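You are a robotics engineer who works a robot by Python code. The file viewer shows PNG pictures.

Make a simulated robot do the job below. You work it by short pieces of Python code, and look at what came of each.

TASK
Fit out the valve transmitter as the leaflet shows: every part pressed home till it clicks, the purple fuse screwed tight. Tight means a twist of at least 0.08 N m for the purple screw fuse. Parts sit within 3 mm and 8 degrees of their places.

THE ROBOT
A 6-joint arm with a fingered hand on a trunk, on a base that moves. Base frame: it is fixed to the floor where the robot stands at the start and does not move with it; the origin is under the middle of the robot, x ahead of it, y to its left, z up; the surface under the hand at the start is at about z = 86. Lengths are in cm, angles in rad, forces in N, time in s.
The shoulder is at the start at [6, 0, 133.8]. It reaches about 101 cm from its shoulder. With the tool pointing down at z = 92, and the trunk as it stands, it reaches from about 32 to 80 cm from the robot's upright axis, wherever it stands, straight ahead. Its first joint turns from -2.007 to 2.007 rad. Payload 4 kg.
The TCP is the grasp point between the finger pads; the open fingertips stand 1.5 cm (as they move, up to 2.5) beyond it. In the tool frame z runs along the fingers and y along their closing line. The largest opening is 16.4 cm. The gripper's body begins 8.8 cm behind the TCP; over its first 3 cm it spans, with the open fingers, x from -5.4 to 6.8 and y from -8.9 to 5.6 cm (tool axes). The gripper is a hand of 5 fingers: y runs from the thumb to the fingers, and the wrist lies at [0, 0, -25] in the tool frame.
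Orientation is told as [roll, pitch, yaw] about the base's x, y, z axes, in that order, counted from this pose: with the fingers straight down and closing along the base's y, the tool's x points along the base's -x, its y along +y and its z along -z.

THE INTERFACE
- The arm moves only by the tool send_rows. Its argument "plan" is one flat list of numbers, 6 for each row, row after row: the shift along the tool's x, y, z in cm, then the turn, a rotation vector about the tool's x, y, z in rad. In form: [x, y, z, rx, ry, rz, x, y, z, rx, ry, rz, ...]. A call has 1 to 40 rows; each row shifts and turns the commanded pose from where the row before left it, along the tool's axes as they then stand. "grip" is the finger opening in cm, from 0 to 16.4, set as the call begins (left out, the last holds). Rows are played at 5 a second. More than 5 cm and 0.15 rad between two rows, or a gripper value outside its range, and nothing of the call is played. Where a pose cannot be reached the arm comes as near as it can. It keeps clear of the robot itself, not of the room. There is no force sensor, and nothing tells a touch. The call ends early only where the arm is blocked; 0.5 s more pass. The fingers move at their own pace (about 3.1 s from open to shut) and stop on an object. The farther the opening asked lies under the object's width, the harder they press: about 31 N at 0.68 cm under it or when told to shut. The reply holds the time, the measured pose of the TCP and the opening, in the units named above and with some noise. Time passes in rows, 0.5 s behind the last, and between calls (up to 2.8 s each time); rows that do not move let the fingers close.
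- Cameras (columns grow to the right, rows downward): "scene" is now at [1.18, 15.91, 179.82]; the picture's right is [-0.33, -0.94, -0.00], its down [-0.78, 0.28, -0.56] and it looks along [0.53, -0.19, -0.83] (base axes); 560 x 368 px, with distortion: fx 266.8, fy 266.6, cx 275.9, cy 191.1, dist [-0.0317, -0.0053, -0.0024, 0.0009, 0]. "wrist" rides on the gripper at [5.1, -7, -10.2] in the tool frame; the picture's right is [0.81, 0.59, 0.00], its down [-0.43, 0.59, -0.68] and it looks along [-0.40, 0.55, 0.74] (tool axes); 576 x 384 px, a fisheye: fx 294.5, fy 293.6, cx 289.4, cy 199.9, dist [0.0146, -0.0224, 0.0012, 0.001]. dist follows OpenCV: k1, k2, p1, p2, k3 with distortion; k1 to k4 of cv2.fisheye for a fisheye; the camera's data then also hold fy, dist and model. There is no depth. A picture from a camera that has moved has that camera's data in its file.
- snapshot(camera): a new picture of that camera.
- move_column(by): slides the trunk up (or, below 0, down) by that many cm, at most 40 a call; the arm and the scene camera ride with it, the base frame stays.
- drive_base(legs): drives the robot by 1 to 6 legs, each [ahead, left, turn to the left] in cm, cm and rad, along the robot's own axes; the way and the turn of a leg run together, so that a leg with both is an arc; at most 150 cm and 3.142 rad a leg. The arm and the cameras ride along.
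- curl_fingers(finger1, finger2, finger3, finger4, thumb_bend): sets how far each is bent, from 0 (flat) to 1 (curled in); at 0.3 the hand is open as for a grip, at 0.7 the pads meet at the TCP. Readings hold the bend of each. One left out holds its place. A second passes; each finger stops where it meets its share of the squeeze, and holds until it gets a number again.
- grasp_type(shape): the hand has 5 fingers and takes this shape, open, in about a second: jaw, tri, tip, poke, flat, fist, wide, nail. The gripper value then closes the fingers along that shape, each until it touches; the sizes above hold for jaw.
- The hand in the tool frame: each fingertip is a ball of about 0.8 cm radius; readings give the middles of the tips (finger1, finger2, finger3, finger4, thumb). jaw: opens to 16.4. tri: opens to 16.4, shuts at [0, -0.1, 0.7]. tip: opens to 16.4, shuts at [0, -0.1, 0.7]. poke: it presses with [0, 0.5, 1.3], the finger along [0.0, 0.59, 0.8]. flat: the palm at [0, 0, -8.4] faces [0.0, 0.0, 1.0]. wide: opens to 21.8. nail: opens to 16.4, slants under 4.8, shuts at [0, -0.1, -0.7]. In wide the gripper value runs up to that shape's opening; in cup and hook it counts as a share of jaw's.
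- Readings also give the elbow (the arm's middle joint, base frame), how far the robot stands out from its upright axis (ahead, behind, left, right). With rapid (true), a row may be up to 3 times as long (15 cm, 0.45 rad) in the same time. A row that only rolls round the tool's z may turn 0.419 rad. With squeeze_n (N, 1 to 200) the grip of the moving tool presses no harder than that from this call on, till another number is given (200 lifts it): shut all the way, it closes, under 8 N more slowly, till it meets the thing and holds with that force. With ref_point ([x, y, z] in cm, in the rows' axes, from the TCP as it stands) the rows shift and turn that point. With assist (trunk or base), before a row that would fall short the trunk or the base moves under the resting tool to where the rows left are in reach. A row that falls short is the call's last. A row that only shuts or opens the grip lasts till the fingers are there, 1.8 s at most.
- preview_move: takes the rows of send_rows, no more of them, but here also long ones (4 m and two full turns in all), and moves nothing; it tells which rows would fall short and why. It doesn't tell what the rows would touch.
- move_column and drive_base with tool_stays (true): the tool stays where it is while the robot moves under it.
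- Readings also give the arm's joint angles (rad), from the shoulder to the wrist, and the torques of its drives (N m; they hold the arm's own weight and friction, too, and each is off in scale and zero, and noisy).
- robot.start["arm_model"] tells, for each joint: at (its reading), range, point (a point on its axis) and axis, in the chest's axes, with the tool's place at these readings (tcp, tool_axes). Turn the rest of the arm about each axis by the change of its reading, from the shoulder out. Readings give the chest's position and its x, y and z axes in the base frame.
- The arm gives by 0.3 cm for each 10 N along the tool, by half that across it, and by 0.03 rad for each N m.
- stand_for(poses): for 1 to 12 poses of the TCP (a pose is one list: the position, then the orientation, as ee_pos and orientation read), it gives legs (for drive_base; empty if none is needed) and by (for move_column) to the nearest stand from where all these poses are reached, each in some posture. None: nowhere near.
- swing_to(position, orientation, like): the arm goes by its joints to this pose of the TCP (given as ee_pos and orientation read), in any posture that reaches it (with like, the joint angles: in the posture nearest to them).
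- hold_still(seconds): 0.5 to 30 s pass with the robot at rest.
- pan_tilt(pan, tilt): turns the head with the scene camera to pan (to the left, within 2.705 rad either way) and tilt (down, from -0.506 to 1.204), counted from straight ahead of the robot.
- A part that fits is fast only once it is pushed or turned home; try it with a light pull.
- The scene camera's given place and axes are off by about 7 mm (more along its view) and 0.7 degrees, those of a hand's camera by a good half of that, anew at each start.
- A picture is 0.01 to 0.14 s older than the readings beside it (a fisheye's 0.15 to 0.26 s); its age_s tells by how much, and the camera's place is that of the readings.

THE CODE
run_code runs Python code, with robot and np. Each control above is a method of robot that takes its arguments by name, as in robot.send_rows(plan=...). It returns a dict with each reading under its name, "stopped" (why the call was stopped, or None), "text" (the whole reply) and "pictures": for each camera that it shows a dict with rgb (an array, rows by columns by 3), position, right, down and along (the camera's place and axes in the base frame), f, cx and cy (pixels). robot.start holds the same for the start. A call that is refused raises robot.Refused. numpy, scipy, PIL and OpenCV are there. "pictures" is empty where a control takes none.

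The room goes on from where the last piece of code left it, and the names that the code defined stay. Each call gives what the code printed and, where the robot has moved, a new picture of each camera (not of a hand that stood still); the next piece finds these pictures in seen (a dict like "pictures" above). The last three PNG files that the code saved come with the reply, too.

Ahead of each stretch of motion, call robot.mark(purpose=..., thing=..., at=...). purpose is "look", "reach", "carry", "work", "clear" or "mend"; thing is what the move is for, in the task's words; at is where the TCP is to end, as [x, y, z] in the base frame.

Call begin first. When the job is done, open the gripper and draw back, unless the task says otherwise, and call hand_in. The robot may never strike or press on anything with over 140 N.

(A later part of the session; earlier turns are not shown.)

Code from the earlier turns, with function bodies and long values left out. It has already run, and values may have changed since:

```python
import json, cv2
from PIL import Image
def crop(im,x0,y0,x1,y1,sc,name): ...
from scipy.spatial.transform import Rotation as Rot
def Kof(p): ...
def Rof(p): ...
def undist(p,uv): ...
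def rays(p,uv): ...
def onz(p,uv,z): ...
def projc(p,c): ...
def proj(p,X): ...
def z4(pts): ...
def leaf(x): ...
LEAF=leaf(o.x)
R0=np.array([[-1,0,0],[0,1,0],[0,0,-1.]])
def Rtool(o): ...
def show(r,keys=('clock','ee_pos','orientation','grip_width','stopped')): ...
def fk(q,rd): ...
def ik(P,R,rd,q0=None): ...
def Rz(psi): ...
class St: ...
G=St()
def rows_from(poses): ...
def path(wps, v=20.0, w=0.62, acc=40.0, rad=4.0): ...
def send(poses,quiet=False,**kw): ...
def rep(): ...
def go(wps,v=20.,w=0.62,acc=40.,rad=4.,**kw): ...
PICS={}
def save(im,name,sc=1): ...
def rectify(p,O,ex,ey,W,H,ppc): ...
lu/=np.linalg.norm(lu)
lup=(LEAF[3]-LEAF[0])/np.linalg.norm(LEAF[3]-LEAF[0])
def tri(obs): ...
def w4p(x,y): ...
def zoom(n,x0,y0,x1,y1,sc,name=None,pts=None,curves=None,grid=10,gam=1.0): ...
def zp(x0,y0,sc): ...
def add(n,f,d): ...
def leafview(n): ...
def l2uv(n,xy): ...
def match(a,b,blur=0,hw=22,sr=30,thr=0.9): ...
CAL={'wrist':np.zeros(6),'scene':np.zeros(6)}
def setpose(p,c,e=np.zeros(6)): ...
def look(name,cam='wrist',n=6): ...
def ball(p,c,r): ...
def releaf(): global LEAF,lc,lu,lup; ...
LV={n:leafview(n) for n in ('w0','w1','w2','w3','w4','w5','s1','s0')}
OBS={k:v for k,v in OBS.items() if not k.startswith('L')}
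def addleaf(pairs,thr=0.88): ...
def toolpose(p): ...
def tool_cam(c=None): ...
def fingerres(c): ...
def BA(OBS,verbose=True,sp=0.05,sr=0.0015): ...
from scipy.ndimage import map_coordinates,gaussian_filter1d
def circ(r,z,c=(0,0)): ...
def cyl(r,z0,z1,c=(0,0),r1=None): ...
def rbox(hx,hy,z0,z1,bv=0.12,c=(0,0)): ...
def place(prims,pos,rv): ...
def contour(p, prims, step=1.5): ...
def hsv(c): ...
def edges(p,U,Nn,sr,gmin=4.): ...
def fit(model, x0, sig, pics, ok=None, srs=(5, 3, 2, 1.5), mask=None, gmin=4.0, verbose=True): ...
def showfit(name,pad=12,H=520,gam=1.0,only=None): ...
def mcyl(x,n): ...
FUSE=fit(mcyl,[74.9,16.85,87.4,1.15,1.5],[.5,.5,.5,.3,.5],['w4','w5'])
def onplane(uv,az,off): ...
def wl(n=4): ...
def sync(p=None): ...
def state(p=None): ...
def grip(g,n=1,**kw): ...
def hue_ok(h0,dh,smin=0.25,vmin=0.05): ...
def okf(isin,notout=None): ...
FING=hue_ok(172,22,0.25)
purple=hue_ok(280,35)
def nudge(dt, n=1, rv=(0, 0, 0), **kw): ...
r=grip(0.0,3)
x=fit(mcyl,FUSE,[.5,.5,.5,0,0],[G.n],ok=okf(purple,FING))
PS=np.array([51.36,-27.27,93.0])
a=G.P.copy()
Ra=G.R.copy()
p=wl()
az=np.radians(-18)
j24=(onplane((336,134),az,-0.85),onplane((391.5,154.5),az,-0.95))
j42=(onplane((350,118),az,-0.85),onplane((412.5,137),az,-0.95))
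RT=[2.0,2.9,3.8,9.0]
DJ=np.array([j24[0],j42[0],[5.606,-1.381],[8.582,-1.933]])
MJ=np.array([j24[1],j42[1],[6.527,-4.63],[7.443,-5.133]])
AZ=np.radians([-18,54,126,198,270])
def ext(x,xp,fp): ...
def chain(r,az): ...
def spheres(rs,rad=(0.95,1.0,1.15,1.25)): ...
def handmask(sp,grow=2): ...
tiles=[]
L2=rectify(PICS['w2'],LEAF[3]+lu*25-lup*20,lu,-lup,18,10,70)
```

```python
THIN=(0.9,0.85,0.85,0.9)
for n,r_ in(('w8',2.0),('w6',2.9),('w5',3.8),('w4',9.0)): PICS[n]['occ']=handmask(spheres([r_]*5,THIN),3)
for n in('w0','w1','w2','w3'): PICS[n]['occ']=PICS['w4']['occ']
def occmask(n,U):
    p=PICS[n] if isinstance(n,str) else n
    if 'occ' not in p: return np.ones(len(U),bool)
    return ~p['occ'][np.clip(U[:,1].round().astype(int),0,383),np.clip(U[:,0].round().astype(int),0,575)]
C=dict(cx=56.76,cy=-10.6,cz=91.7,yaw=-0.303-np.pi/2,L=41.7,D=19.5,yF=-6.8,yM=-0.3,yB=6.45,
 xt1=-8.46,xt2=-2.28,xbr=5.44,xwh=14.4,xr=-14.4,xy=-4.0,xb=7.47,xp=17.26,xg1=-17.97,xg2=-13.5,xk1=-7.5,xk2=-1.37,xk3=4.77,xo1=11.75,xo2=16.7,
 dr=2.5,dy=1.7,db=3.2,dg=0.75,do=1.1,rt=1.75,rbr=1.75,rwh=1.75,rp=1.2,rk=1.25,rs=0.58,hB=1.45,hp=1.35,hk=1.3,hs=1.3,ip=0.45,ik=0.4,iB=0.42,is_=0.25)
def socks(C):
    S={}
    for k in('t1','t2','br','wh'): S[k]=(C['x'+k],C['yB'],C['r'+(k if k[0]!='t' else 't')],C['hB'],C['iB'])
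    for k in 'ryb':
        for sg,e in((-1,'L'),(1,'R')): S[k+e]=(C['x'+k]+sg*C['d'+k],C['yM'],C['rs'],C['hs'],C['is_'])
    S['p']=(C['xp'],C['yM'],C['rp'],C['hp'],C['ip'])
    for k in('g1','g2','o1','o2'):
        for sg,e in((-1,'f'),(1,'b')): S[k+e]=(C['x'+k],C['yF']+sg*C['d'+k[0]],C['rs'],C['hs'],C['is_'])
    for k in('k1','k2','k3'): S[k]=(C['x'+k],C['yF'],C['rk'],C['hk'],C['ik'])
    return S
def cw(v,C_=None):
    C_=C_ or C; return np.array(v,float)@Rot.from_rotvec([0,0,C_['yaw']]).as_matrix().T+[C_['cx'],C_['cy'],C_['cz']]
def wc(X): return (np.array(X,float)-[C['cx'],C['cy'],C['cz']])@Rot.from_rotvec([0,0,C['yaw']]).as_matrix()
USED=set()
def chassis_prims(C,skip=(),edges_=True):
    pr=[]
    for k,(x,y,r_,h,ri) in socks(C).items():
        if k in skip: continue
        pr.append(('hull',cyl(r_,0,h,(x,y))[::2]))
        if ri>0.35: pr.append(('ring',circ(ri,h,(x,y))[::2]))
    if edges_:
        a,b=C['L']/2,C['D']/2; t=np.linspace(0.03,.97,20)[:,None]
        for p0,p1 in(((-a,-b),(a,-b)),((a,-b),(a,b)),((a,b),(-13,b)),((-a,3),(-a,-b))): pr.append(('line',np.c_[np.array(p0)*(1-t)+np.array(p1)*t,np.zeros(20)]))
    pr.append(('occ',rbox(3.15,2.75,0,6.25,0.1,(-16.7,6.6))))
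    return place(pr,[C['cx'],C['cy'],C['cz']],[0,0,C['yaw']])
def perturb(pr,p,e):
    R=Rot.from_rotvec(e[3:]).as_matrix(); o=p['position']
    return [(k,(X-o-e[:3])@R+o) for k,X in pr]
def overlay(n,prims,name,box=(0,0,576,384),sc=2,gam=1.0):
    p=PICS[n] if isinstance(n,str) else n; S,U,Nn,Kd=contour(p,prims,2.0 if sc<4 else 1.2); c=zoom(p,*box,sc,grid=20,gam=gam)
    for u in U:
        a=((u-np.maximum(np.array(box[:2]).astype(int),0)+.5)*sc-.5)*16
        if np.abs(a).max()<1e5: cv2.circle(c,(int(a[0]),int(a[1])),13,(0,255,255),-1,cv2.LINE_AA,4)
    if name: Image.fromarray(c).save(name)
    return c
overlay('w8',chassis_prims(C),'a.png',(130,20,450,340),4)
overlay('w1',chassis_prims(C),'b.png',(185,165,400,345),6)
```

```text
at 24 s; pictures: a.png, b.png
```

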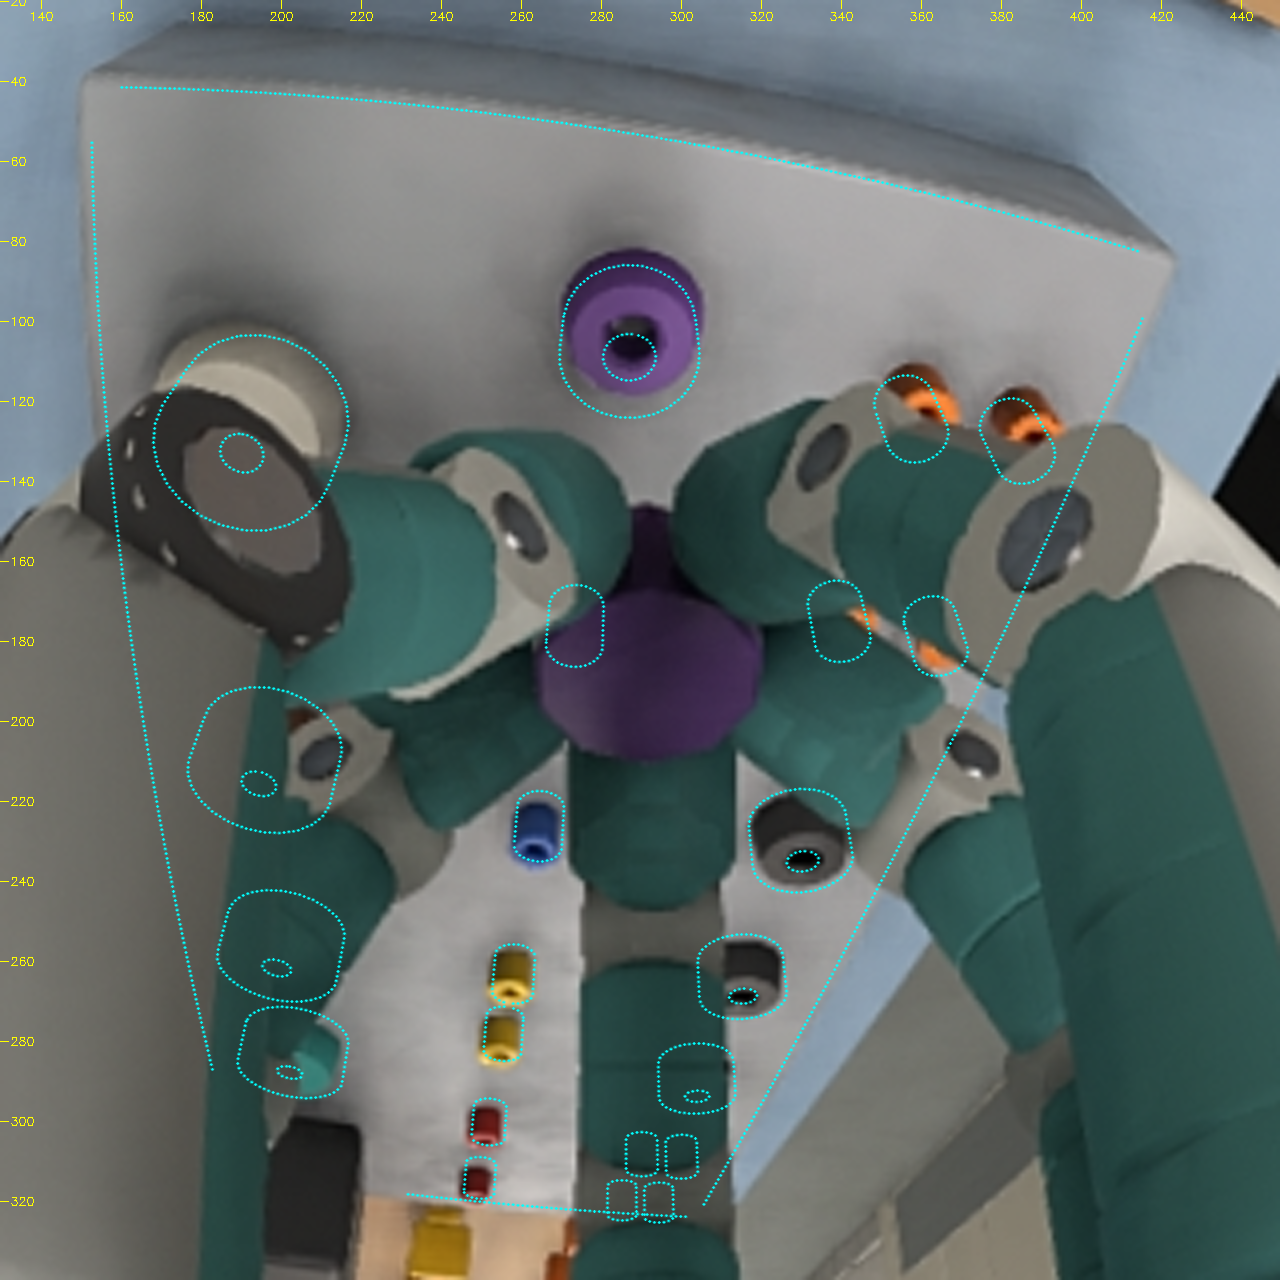

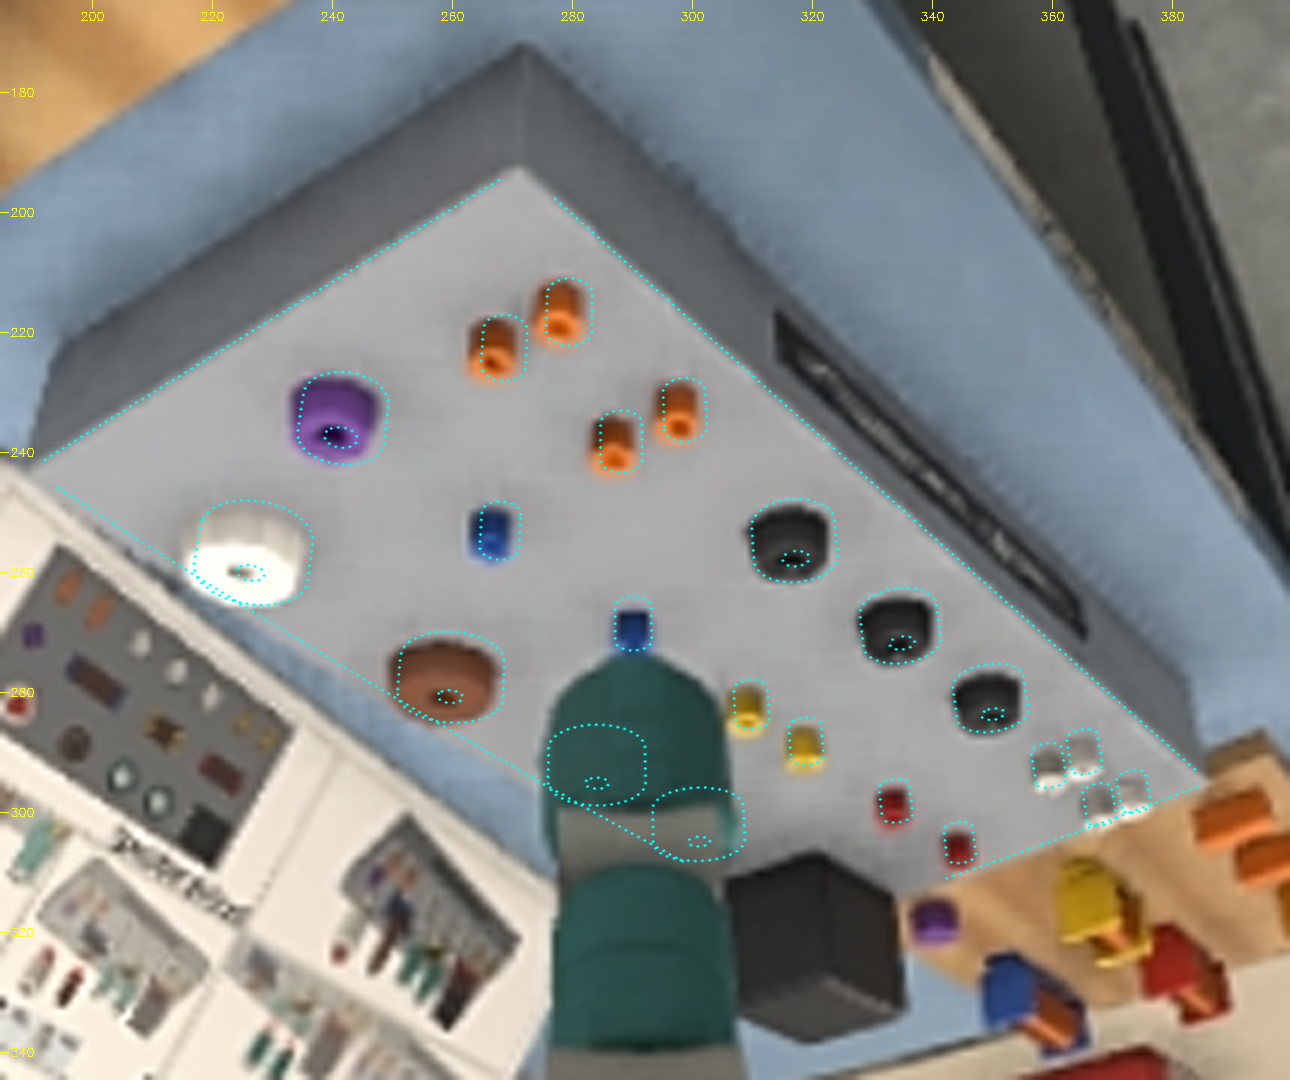

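```python
add('w8',zp(130,20,4),dict(pur=(634,338),cFR=(1175,257),cBR=(82,77),cFRb=(1090,171),o2b=(925,407),o2f=(1033,425),k3=(802,860),y2=(510,991),k2=(745,996)))
OBS['fuse']['w6']=(295.8,180.3)
releaf(); LV.update({n:leafview(n) for n in ('w2','w3','w8','w6')}); OBS={k:v for k,v in OBS.items() if not k.startswith('L')}
LV={n:leafview(n) for n in ('w0','w1','w2','w3','w4','w5','s1','s0','w8','w6')}
addleaf([('w2','w3',0),('w2','w1',1.5),('w3','w1',1.5),('w2','s1',3),('w2','s0',3),('w2','w4',1.5),('w3','w5',.5),('w3','w0',2),('w2','w8',0.5),('w3','w8',0.8),('w3','w6',0.5)])
PT,SD=BA(OBS,sp=0.07,sr=0.002)
for k in ('pur','wh','cFR','cBR','cFL','cFRb','fuse','tBR'): print(k,PT[k],SD[k])
C['tp']=0.08
def chassis_prims(C,skip=(),edges_=True):
    pr=[]
    for k,(x,y,r_,h,ri) in socks(C).items():
        if k in skip: continue
        pr.append(('hull',cyl(r_,0,h,(x,y),r_-(C['tp'] if r_>1 else C['tp']*0.3))[::2]))
        if ri>0.33: pr.append(('ring',circ(ri,h,(x,y))[::2]))
    if edges_:
        a,b=C['L']/2,C['D']/2; t=np.linspace(0.03,.97,20)[:,None]
        for p0,p1 in(((-a,-b),(a,-b)),((a,-b),(a,b)),((a,b),(-13,b)),((-a,3),(-a,-b))): pr.append(('line',np.c_[np.array(p0)*(1-t)+np.array(p1)*t,np.zeros(20)]))
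    pr.append(('occ',rbox(3.15,2.75,0,6.25,0.1,(-16.7,6.6))))
    return place(pr,[C['cx'],C['cy'],C['cz']],[0,0,C['yaw']])
def applye(p,e):
    R=Rot.from_rotvec(e[3:]).as_matrix()@Rof(p); p['position']=p['position']+e[:3]; p['right'],p['down'],p['along']=R.T
def fitchassis(names,sp=0.05,sr=0.0015,srs=(4,2.5,1.5),sg=0.25,skips={},extra={}):
    ks=list(C); sig=[0.01 if k=='yaw' else (0.1 if k[0] in 'rhit' else sg) for k in ks]
    def m(x,n):
        j=names.index(n); return perturb(chassis_prims(dict(zip(ks,x)),skips.get(n,()))+extra.get(n,[]),PICS[n],x[len(ks)+6*j:len(ks)+6*j+6])
    x=fit(m,[C[k] for k in ks]+[0]*6*len(names),sig+([sp]*3+[sr]*3)*len(names),names,mask=occmask,srs=srs,gmin=6,verbose=False)
    C.update(zip(ks,x))
    for j,n in enumerate(names):
        e=x[len(ks)+6*j:len(ks)+6*j+6]; applye(PICS[n],e); print(n,e[:3].round(2),(e[3:]*1000).round(1),len(G.fit[j][1]))
    print({k:round(float(v),3) for k,v in C.items()})
import time; t0=time.time()
C['cx'],C['cy']=(PT['cBR'][:2]+PT['cFL'][:2])/2; C['cz']=PT['cFR'][2]
fitchassis(['w0','w1','w8','w4']); print(time.time()-t0)
overlay('w8',chassis_prims(C),'a.png',(130,20,450,340),4)
overlay('w1',chassis_prims(C),'b.png',(185,165,400,345),6)
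```

```text
w2 w3 23 [ 0.043 -0.021]
w2 w1 55 [ 0.071 -0.015]
w3 w1 52 [0.064 0.021]
w2 s1 78 [0.101 0.045]
w2 s0 76 [-0.059  0.098]
w2 w4 44 [0.035 0.085]
w3 w5 2 [-0.131  0.388]
w3 w0 15 [-0.025 -0.293]
w2 w8 35 [1.08  0.553]
w3 w8 42 [1.266 0.16 ]
w3 w6 2 [0.259 0.783]
wrist [-0.186  0.004  0.517] [-11.098   5.989   3.848] +- [0.034 0.19  0.175] [1.27  1.433 1.318] fing [-0.2 -0.1  0.3  0.4 -0.1]
scene [-0.039 -0.357 -0.236] [ 2.996 18.241  7.572]
s0 92 med 0.09 [-0.    0.    0.01] [-0.   0.1 -0.3] []
s1 94 med 0.10 [ 0.01 -0.   -0.01] [-0.3 -0.1 -0.2] []
w0 33 med 0.11 [-0.04  0.02  0.01] [1.1 2.2 0.9] ['cBR']
w1 123 med 0.07 [-0.05 -0.05 -0.02] [ 1.5 -0.4  2. ] ['cBR']
w2 78 med 0.06 [ 0.1   0.01 -0.11] [ 1.9 -0.3 -1.5] []
w3 79 med 0.03 [-0.   -0.02  0.02] [-0.9 -0.6 -1.1] []
w4 47 med 0.06 [ 0.   -0.01 -0.  ] [-1.1 -0.5  0.3] []
w5 3 med 0.22 [-0.12  0.04  0.08] [-0.8 -0.4 -0.4] []
w6 3 med 0.12 [ 0.07 -0.06  0.  ] [-0.8 -0.4  0.4] []
w8 86 med 0.06 [0.04 0.06 0.02] [-1.  -0.5  0.1] ['o2f']
pur [ 51.249 -27.29   93.202] [0.061 0.062 0.265]
wh [ 58.74  -26.569  93.278] [0.093 0.068 0.263]
cFR [ 41.129 -27.61   91.844] [0.065 0.065 0.262]
cBR [ 59.987 -33.553  91.838] [0.072 0.058 0.262]
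cFL [53.74  12.121 91.838] [0.106 0.106 0.262]
cFRb [ 41.143 -27.727  87.01 ] [0.067 0.069 0.267]
fuse [74.821 16.891 89.021] [0.081 0.051 0.275]
tBR [76.53  11.938 87.675] [0.14  0.129 0.311]
w0 [ 0.    0.06 -0.02] [-0.2  0.7 -0.9] 613
w1 [ 0.05  0.02 -0.02] [ 0.8  1.2 -0.7] 668
w8 [-0.   -0.1   0.02] [ 0.9  2.7 -0.1] 755
w4 [-0.04  0.02  0.01] [0.3 0.9 0.8] 216
{'cx': 56.792, 'cy': -10.699, 'cz': 92.067, 'yaw': -1.877, 'L': 42.036, 'D': 19.859, 'yF': -6.773, 'yM': -0.26, 'yB': 6.667, 'xt1': -8.494, 'xt2': -2.289, 'xbr': 5.493, 'xwh': 14.531, 'xr': -14.534, 'xy': -4.01, 'xb': 7.47, 'xp': 17.57, 'xg1': -17.904, 'xg2': -13.68, 'xk1': -7.521, 'xk2': -1.315, 'xk3': 4.916, 'xo1': 12.001, 'xo2': 17.02, 'dr': 2.692, 'dy': 1.784, 'db': 3.417, 'dg': 0.721, 'do': 1.115, 'rt': 1.81, 'rbr': 1.79, 'rwh': 1.842, 'rp': 1.23, 'rk': 1.191, 'rs': 0.58, 'hB': 1.214, 'hp': 1.155, 'hk': 1.153, 'hs': 1.133, 'ip': 0.441, 'ik': 0.375, 'iB': 0.423, 'is_': 0.25, 'tp': 0.094}
93.28418564796448
at 24 s; pictures: a.png, b.png
```

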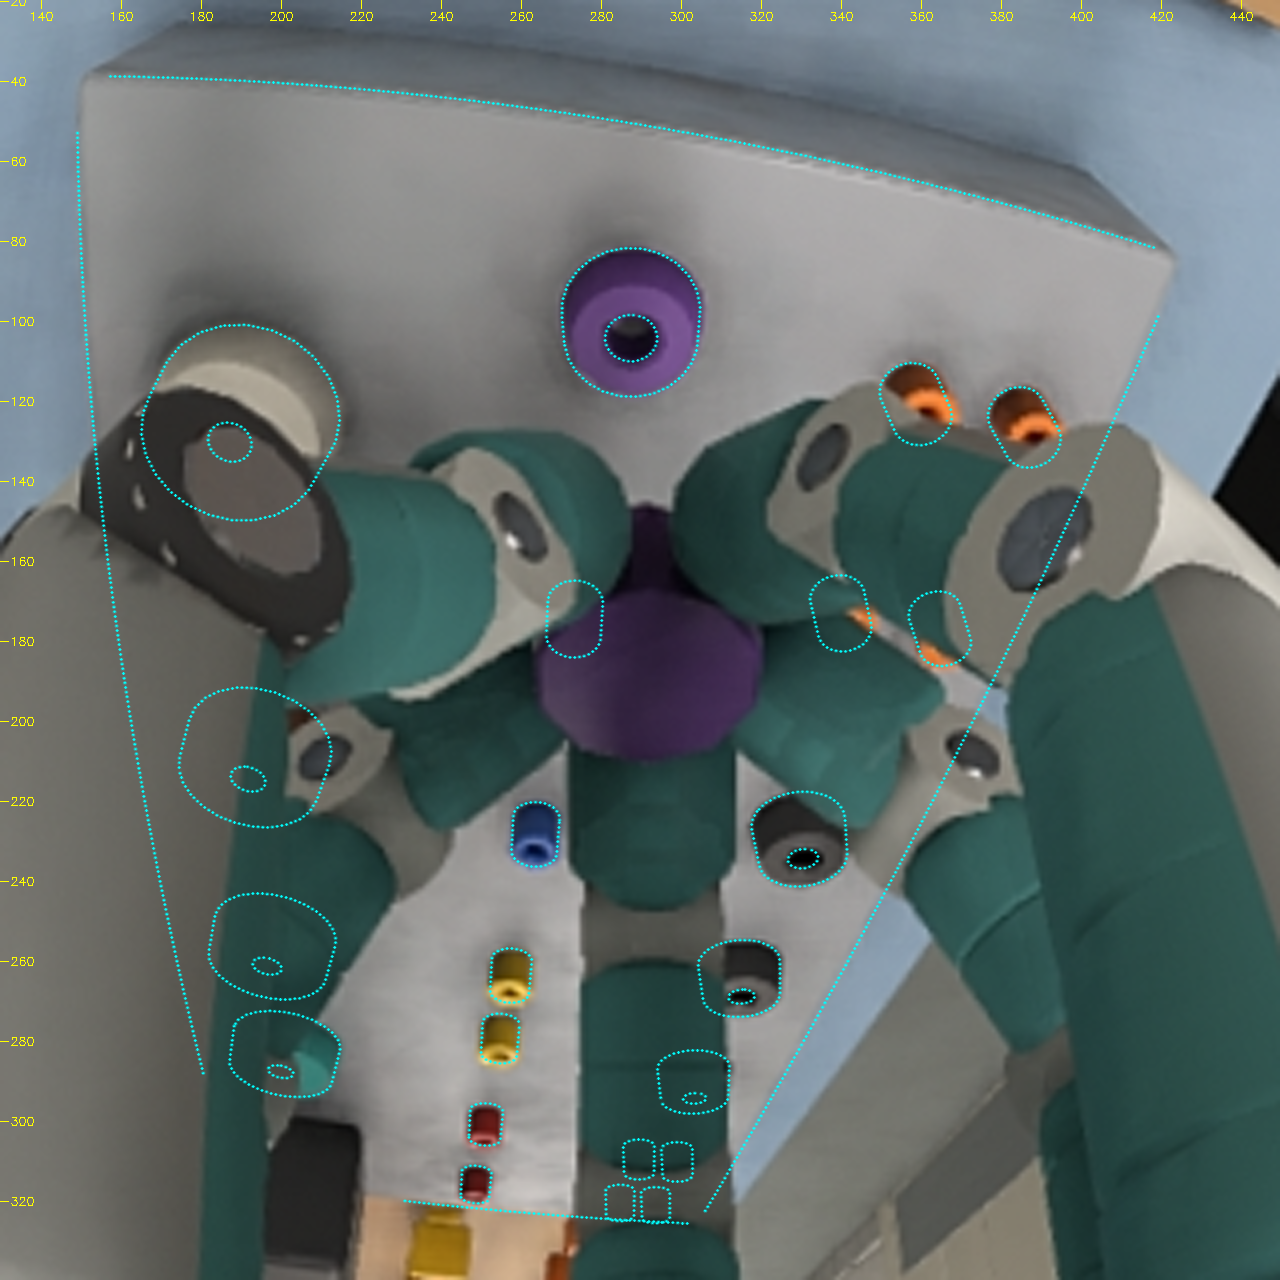

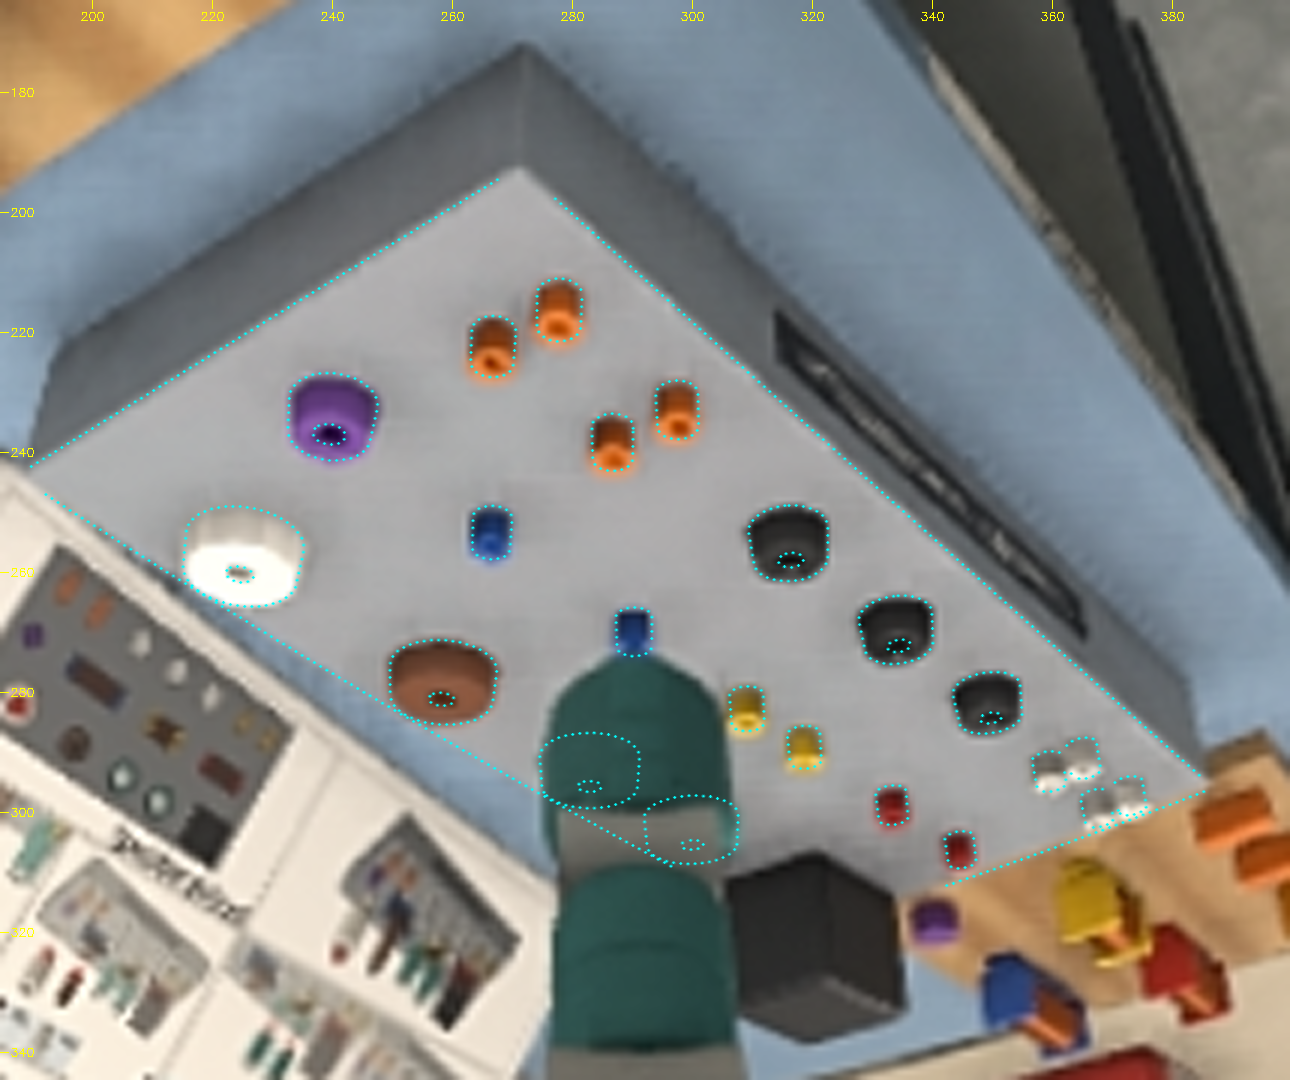

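```python
def calpose(p):
    # tool pose that goes with the (corrected) camera pose of this picture
    q=tool_cam(); Rt=Rof(p)@Rof(q).T; return p['position']-Rt@q['position'],Rt
def intool(n):
    q=tool_cam(); p=PICS[n]; q['rgb']=p['rgb']
    if 'occ' in p: q['occ']=p['occ']
    return q
FL=np.diag([-1.,1,-1])  # part z (up) -> tool -z
def inhand(prims,x): return place(prims,x[:3],Rot.from_rotvec(x[3:6]).as_matrix()@FL)
def locate(n=None,skip=None,extra=None,srs=(4,2.5,1.5),sp=0.1,sr=0.003,edges_=True):
    n=n or G.n; p=PICS[n]; setpose(p,CAL['wrist']); pr=chassis_prims(C,USED if skip is None else skip,edges_)+(EXTRA if extra is None else extra)
    vis=[]
    for k,X in pr:
        uv=proj(p,X)
        if k=='occ' or ((uv[:,0]>0)&(uv[:,0]<576)&(uv[:,1]>0)&(uv[:,1]<384)).any(): vis.append((k,X))
    e=fit(lambda x,_:perturb(vis,p,x),np.zeros(6),[sp]*3+[sr]*3,[n],mask=occmask,srs=srs,gmin=6)
    G.vis=vis; applye(p,e); p['P'],p['R']=calpose(p); return p['P'],p['R']
EXTRA=[]
def sock(k,dz=0):
    S=socks(C)
    a=np.array(S[k]) if k in S else (np.array(S[k+'L'])+S[k+'R'])/2 if k+'L' in S else (np.array(S[k+'f'])+S[k+'b'])/2
    return cw([a[0],a[1],a[3]+dz])
P,R=locate('w8'); print(P,Rot.from_matrix(R@R0.T).as_euler('xyz'),sock('p'))
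FP=[('hull',cyl(1.214,0,1.559)),('ring',circ(1.214,1.559))]
q=intool('w8')
def okp(ci,co,Kd):
    h,s_,v=hsv(ci); return purple(ci)
H=fit(lambda x,_:inhand(FP,x),[0.03,-0.1,1.4,0,0,0],[.3,.3,.2,.02,.02,0],[q],ok=okp,srs=(3,2,1.2),gmin=2); showfit('a.png',gam=0.6)
print('fuse bottom world',P+R@H[:3])
```

```text
fit [ 0.072 -0.045  0.034  0.001  0.004  0.   ] sd [0.027 0.011 0.016 0.001 0.001 0.   ] n [757] rms 0.32
[ 51.081 -27.504 101.828] [0.005 0.002 0.5  ] [ 51.245 -27.373  93.222]
fit [0.011 0.033 1.445 0.012 0.024 0.   ] sd [0.035 0.043 0.047 0.013 0.011 0.   ] n [82] rms 0.37
fuse bottom world [ 51.05  -27.476 100.384]
at 24 s; pictures: a.png
```

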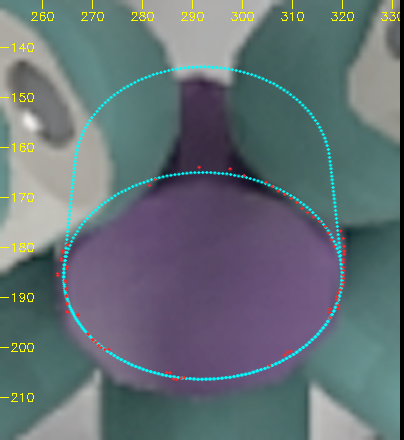

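```python
G.es=0.4
def edges(p,U,Nn,sr,gmin=4.):
    if 'lin' not in p: p['lin']=cv2.resize(p['rgb'].astype(np.float32),None,fx=2,fy=2,interpolation=cv2.INTER_CUBIC)
    ts=np.arange(-sr-3.5,sr+3.51,0.25); T=Nn[:,::-1]*[1,-1]
    pr=0
    for a in(-.7,0,.7):
        q=(U[:,None]+a*T[:,None]+ts[None,:,None]*Nn[:,None]).astype(np.float32)*2+.5
        pr=pr+cv2.remap(p['lin'],q[...,0],q[...,1],cv2.INTER_LINEAR,borderMode=cv2.BORDER_REPLICATE)/3
    g=np.linalg.norm(gaussian_filter1d(pr,G.es*4,axis=1,order=1,mode='nearest'),axis=2)*4
    pk=(g>=np.roll(g,1,1))&(g>np.roll(g,-1,1))&(np.abs(ts)<=sr)[None]
    sc=np.where(pk,g*np.exp(-0.5*(ts/(0.8*sr))**2),0); i=np.clip(sc.argmax(1),10,len(ts)-11); a=np.arange(len(U))
    den=g[a,i-1]-2*g[a,i]+g[a,i+1]; off=ts[i]+0.25*np.clip(0.5*(g[a,i-1]-g[a,i+1])/np.where(den==0,-1,den),-1,1)
    good=(sc.max(1)>0)&(g[a,i]>gmin)&(U[:,0]>2)&(U[:,1]>2)&(U[:,0]<p['rgb'].shape[1]-3)&(U[:,1]<p['rgb'].shape[0]-3)
    return off,good,pr[a,i-10],pr[a,i+10]
G.es=1.0
H=fit(lambda x,_:inhand(FP,x),[0.03,-0.05,1.3,0,0,0],[.3,.3,.2,.02,.02,0],[q],ok=okp,srs=(4,2.5,2),gmin=2); showfit('a.png',gam=0.6)
G.es=0.5
print('fuse bottom world',P+R@H[:3])
```

```text
fit [-0.068 -0.004  1.238  0.03  -0.044  0.   ] sd [0.021 0.029 0.031 0.008 0.009 0.   ] n [172] rms 0.41
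fuse bottom world [ 51.139 -27.471 100.59 ]
at 24 s; pictures: a.png
```

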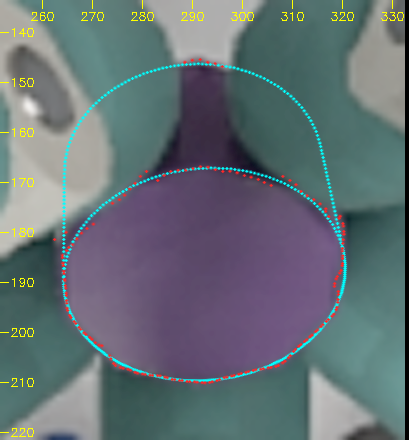

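```python
def jac(rd):
    q=np.array(rd['joint angles'],float); P,_=fk(q,rd); J=[]
    for i in range(7):
        d=np.zeros(7); d[i]=1e-4; J.append((fk(q+d,rd)[0]-P)/1e-4/100)
    return np.array(J)
def force(ref,rd=None):
    # force that the hand puts on the world, from the change of the drive torques
    rd=rd or G.r; dt=np.array(rd['joint torques'])-ref['joint torques']; J=jac(rd); k=[0,1,3,4,5]; w=np.array([1,1,1.3,2,2.])
    return np.linalg.lstsq(J[k]*w[:,None],dt[k]*w,rcond=None)[0]
def resync():
    p=PICS[G.n]; G.P,G.R=p['P'].copy(),p['R'].copy()
def eul(R): return Rot.from_matrix(R@R0.T).as_euler('xyz')
def wloc(rs=None,**kw):
    p=wl()
    if rs is not None: G.occ=handmask(spheres(rs if np.ndim(rs) else [rs]*5,THIN),3)
    p['occ']=G.occ; P0=p['P'].copy(); P,R=locate(**kw)
    print(G.n,'P',P.round(3),eul(R).round(4),'P-cmd',(P-G.P).round(3),'rot',(Rot.from_matrix(R@G.R.T).as_rotvec()*1000).round(1),'grip',G.r['grip_width']); return P,R
G.n='w8'; resync()
PEG=np.array([-0.05,0.0,1.27])
Rg=Rot.from_rotvec(Rz(0.5)@np.array([-0.012,0.018,0])).as_matrix()@Rz(0.5)
T=sock('p',1.8)-Rg@PEG
go([(T,Rg)],v=8,acc=15); REF=G.r
P,R=wloc(2.0); print('off',P+R@PEG-sock('p'))
overlay(G.n,G.vis,'a.png',(100,0,480,340),3)
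```

```text
t 26.1 ee [51.48, -27.16, 96.1] [0.01, 0.015, 0.5] err [ 0.25  0.24 -0.19] [-0. -4. -0.] grip 2.45 q [0.457, 0.78, 0.0, 1.92, -0.023, 0.452, -2.848]
fit [-0.024 -0.081  0.308 -0.003  0.002 -0.001] sd [0.027 0.009 0.015 0.001 0.001 0.   ] n [718] rms 0.34
w9 P [ 51.442 -27.171  96.334] [0.007 0.017 0.501] P-cmd [0.214 0.228 0.041] rot [-3.9 -3.5  0.9] grip 2.45
off [0.218 0.223 1.841]
at 26 s; pictures: scene, wrist, a.png
```

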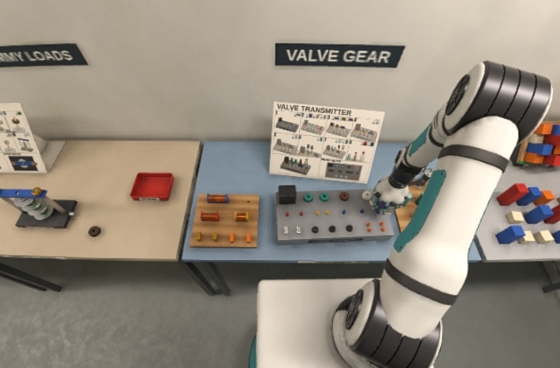

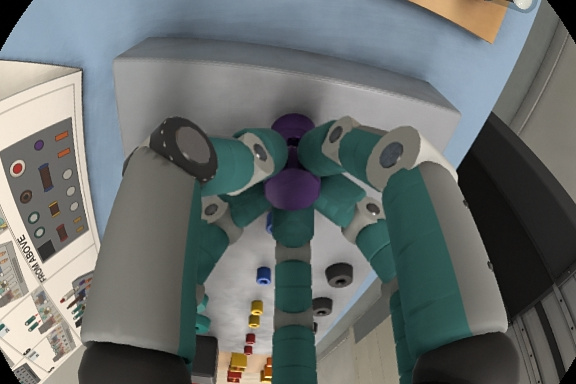

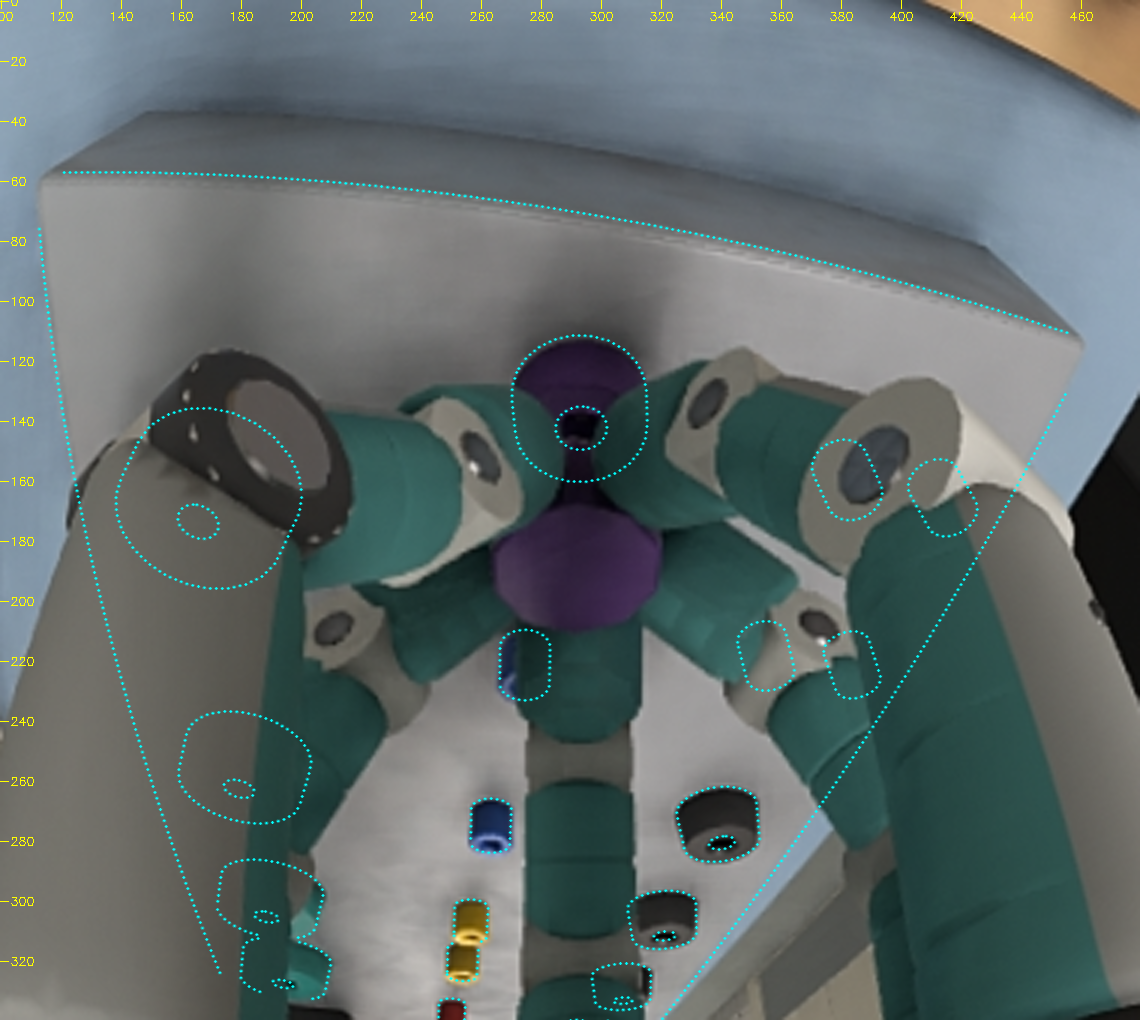

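```python
def shift(d,n=2,dR=None,**kw):
    # world shift of the commanded pose (and a turn about the TCP), in n rows
    d=np.array(d,float); dR=np.zeros(3) if dR is None else np.array(dR,float)
    return send([(G.P+d*k/n,Rot.from_rotvec(dR*k/n).as_matrix()@G.R) for k in range(1,n+1)],quiet=True,**kw)
def off(tgt,pt):
    p=PICS[G.n]; return p['P']+p['R']@pt-tgt
shift([-0.218,-0.223,-0.55],2); REF=G.r
P,R=wloc(); print('off',off(sock('p'),PEG),G.r['joint torques'],G.r['ee_pos'])
zoom(G.n,250,100,335,215,8,'a.png',gam=0.55)
```

```text
fit [-0.02   0.098  0.166 -0.001  0.003  0.   ] sd [0.025 0.008 0.013 0.001 0.001 0.   ] n [735] rms 0.30
w10 P [ 51.206 -27.414  95.736] [0.009 0.017 0.5  ] P-cmd [ 0.195  0.208 -0.007] rot [-2.1 -2.9  0.3] grip 2.45
off [-0.019 -0.017  1.243] [-1.16, -20.6, -0.27, -5.69, 0.01, -0.29, -0.27] [51.23, -27.31, 95.64]
at 27 s; pictures: scene, wrist, a.png
```

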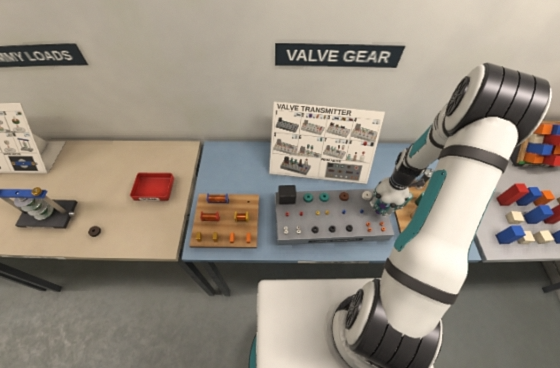

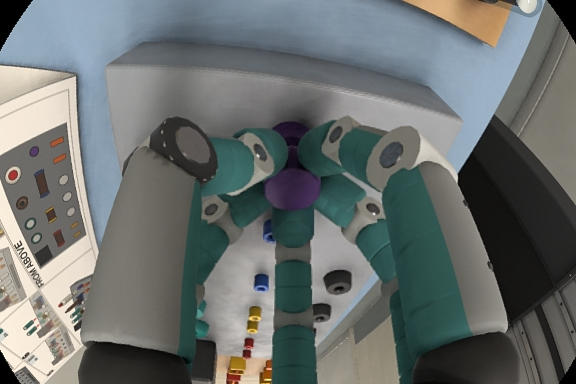

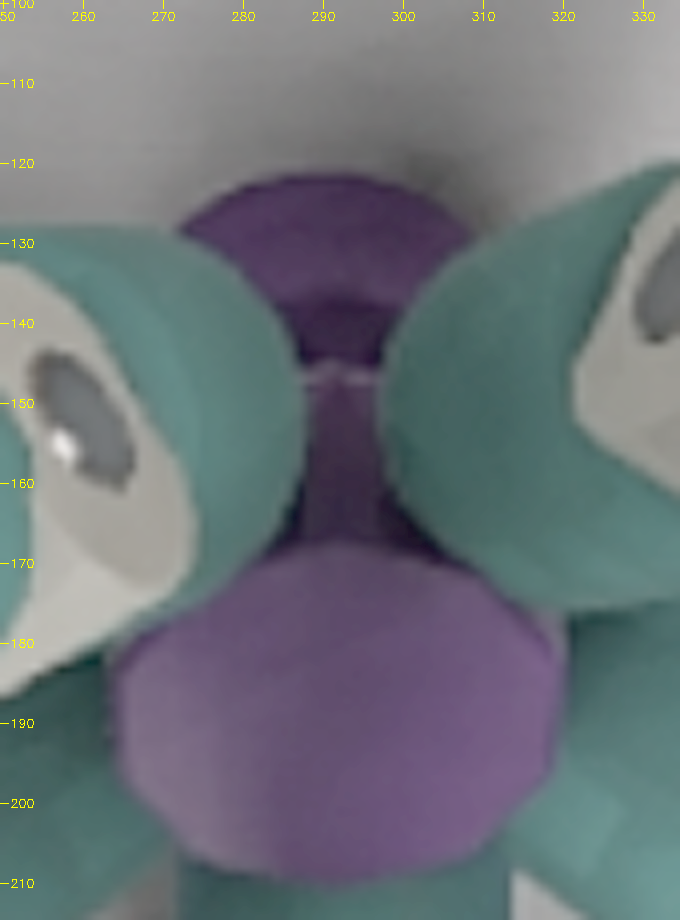

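```python
def fuse_inhand(x0):
    q=intool(G.n); q.pop('occ',None); G.es=1.0
    x=fit(lambda x,_:inhand(FP,x),x0,[.3,.3,.2,.03,.03,0],[q],ok=okp,srs=(4,2.5,2),gmin=2); G.es=0.5; return x
H=fuse_inhand(H)
shift([0,0,-0.75],4)
P,R=wloc(); print('off',off(sock('p'),PEG),'F',force(REF),G.r['fingertips'])
H2=fuse_inhand(H)
zoom(G.n,250,100,335,215,8,'a.png',gam=0.55)
```

```text
fit [-0.124  0.052  1.287  0.041 -0.054  0.   ] sd [0.025 0.034 0.036 0.008 0.009 0.   ] n [173] rms 0.41
fit [-0.1    0.049  0.281 -0.002  0.001 -0.001] sd [0.022 0.007 0.011 0.    0.001 0.   ] n [762] rms 0.29
w11 P [ 51.166 -27.356  95.032] [0.007 0.016 0.5  ] P-cmd [0.155 0.267 0.039] rot [-3.3 -3.9  0.3] grip 2.44
off [-0.058  0.039  0.539] F [-2.151 -3.636 -1.935] [[1.68, -0.57, 0.51], [0.88, 1.24, 0.52], [-0.9, 1.29, 0.44], [-1.64, -0.55, 0.61], [-0.05, -1.8, 0.38]]
fit [-0.15   0.095  1.329  0.039 -0.046  0.   ] sd [0.023 0.031 0.034 0.008 0.009 0.   ] n [171] rms 0.40
at 28 s; pictures: scene, wrist, a.png
```

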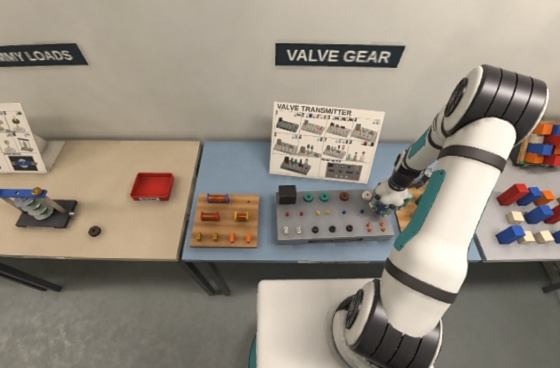

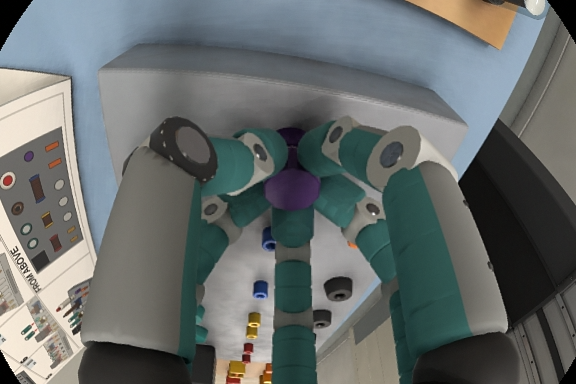

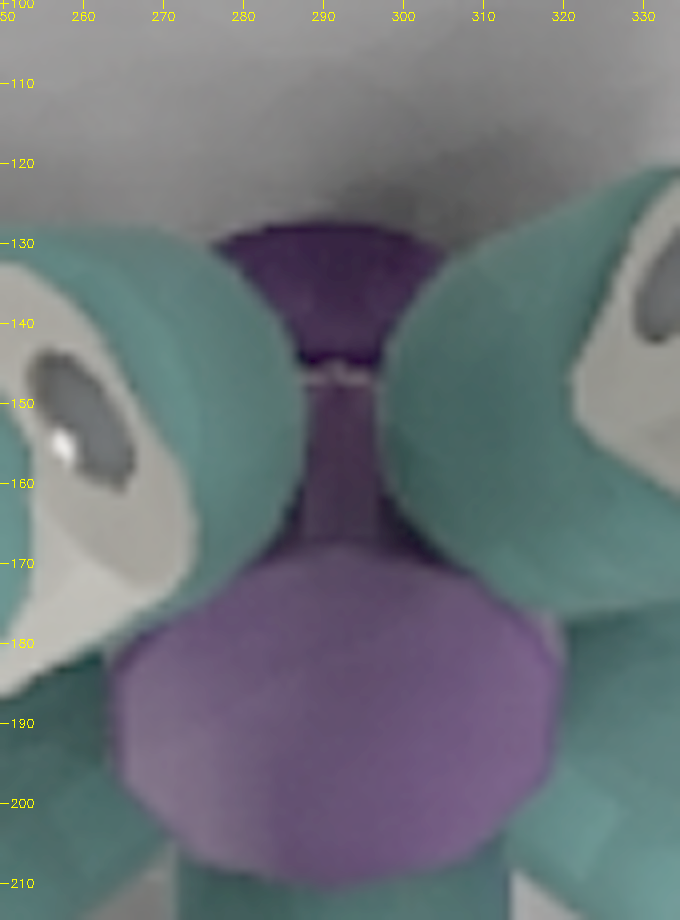

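```python
shift([-0.03,0.04,-0.45],3)
P,R=wloc(); print('off',off(sock('p'),PEG),'F',force(REF),G.r['fingertips'])
H2=fuse_inhand(H)
zoom(G.n,250,100,335,215,8,'a.png',gam=0.55)
```

```text
fit [-0.034  0.038 -0.03  -0.002  0.003  0.001] sd [0.023 0.007 0.011 0.    0.001 0.   ] n [772] rms 0.30
w12 P [ 51.191 -27.342  94.868] [0.006 0.015 0.501] P-cmd [0.21  0.24  0.325] rot [-3.8 -5.1  0.7] grip 2.47
off [-0.031  0.052  0.375] F [ -0.634  -3.721 -15.9  ] [[1.68, -0.57, 0.51], [0.88, 1.24, 0.52], [-0.9, 1.29, 0.44], [-1.63, -0.54, 0.49], [-0.02, -1.82, 0.36]]
fit [-0.155  0.098  1.295  0.046 -0.046  0.   ] sd [0.023 0.032 0.035 0.008 0.008 0.   ] n [151] rms 0.39
at 29 s; pictures: scene, wrist, a.png
```

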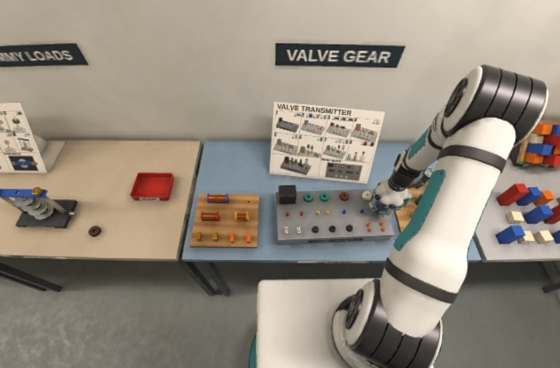

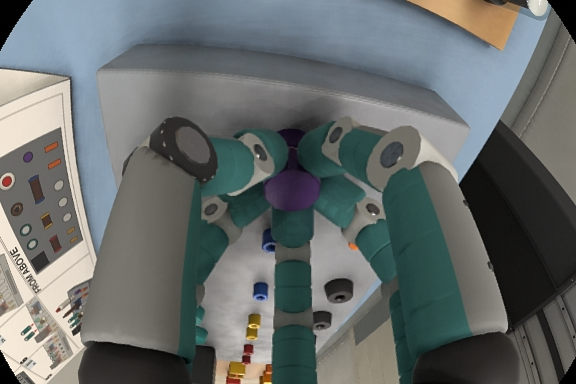

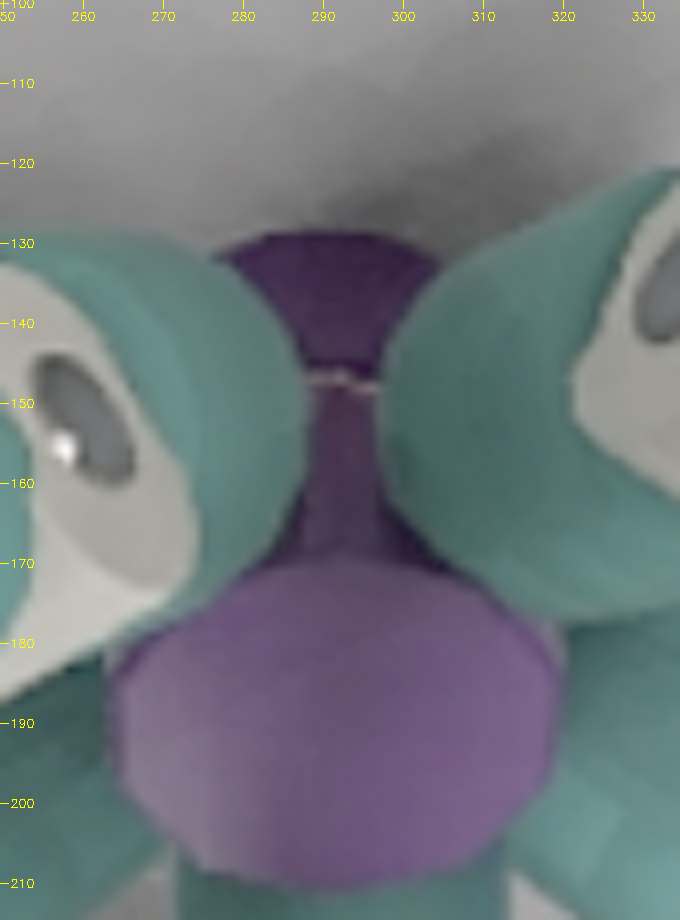

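```python
robot.mark(purpose='work',thing='purple fuse',at=[51.2,-27.35,94.5])
AX=sock('p')-np.array([0.2,0.21,0]); TURN=[0.0]
def screw(a,dz,rate=0.14,**kw):
    n=int(np.ceil(abs(a)/rate)); out=[]
    for k in range(1,n+1):
        Q=Rot.from_rotvec([0,0,-a*k/n]).as_matrix(); out.append((AX+Q@(G.P-AX)+[0,0,dz*k/n],Q@G.R))
    TURN[0]+=a; return send(out,quiet=True,**kw)
r=screw(1.55,0.03,squeeze_n=16)
P,R=wloc(); print('off',off(sock('p'),PEG),'F',force(REF),G.r['joint torques'],G.r['joint angles'],G.r['fingertips'])
zoom(G.n,250,100,335,215,8,'a.png',gam=0.55)
overlay(G.n,G.vis,'b.png')
```

```text
fit [-0.019 -0.051  0.091 -0.001  0.009  0.013] sd [0.012 0.011 0.013 0.001 0.001 0.001] n [586] rms 0.47
w13 P [ 51.211 -27.407  94.876] [ 0.008  0.005 -1.033] P-cmd [0.167 0.111 0.303] rot [-12.8  -3.3  17.1] grip 2.41
off [-0.003 -0.066  0.383] F [ -2.813  -1.579 -14.448] [0.44, -13.03, -0.31, -2.71, -0.24, 0.19, -0.28] [0.476, 0.808, 0.0, 1.913, 0.038, 0.417, -1.377] [[1.75, -0.54, 0.62], [0.82, 1.4, 0.6], [-0.94, 1.32, 0.66], [-1.68, -0.48, 0.63], [-0.01, -1.81, 0.52]]
at 32 s; pictures: scene, wrist, a.png, b.png
```

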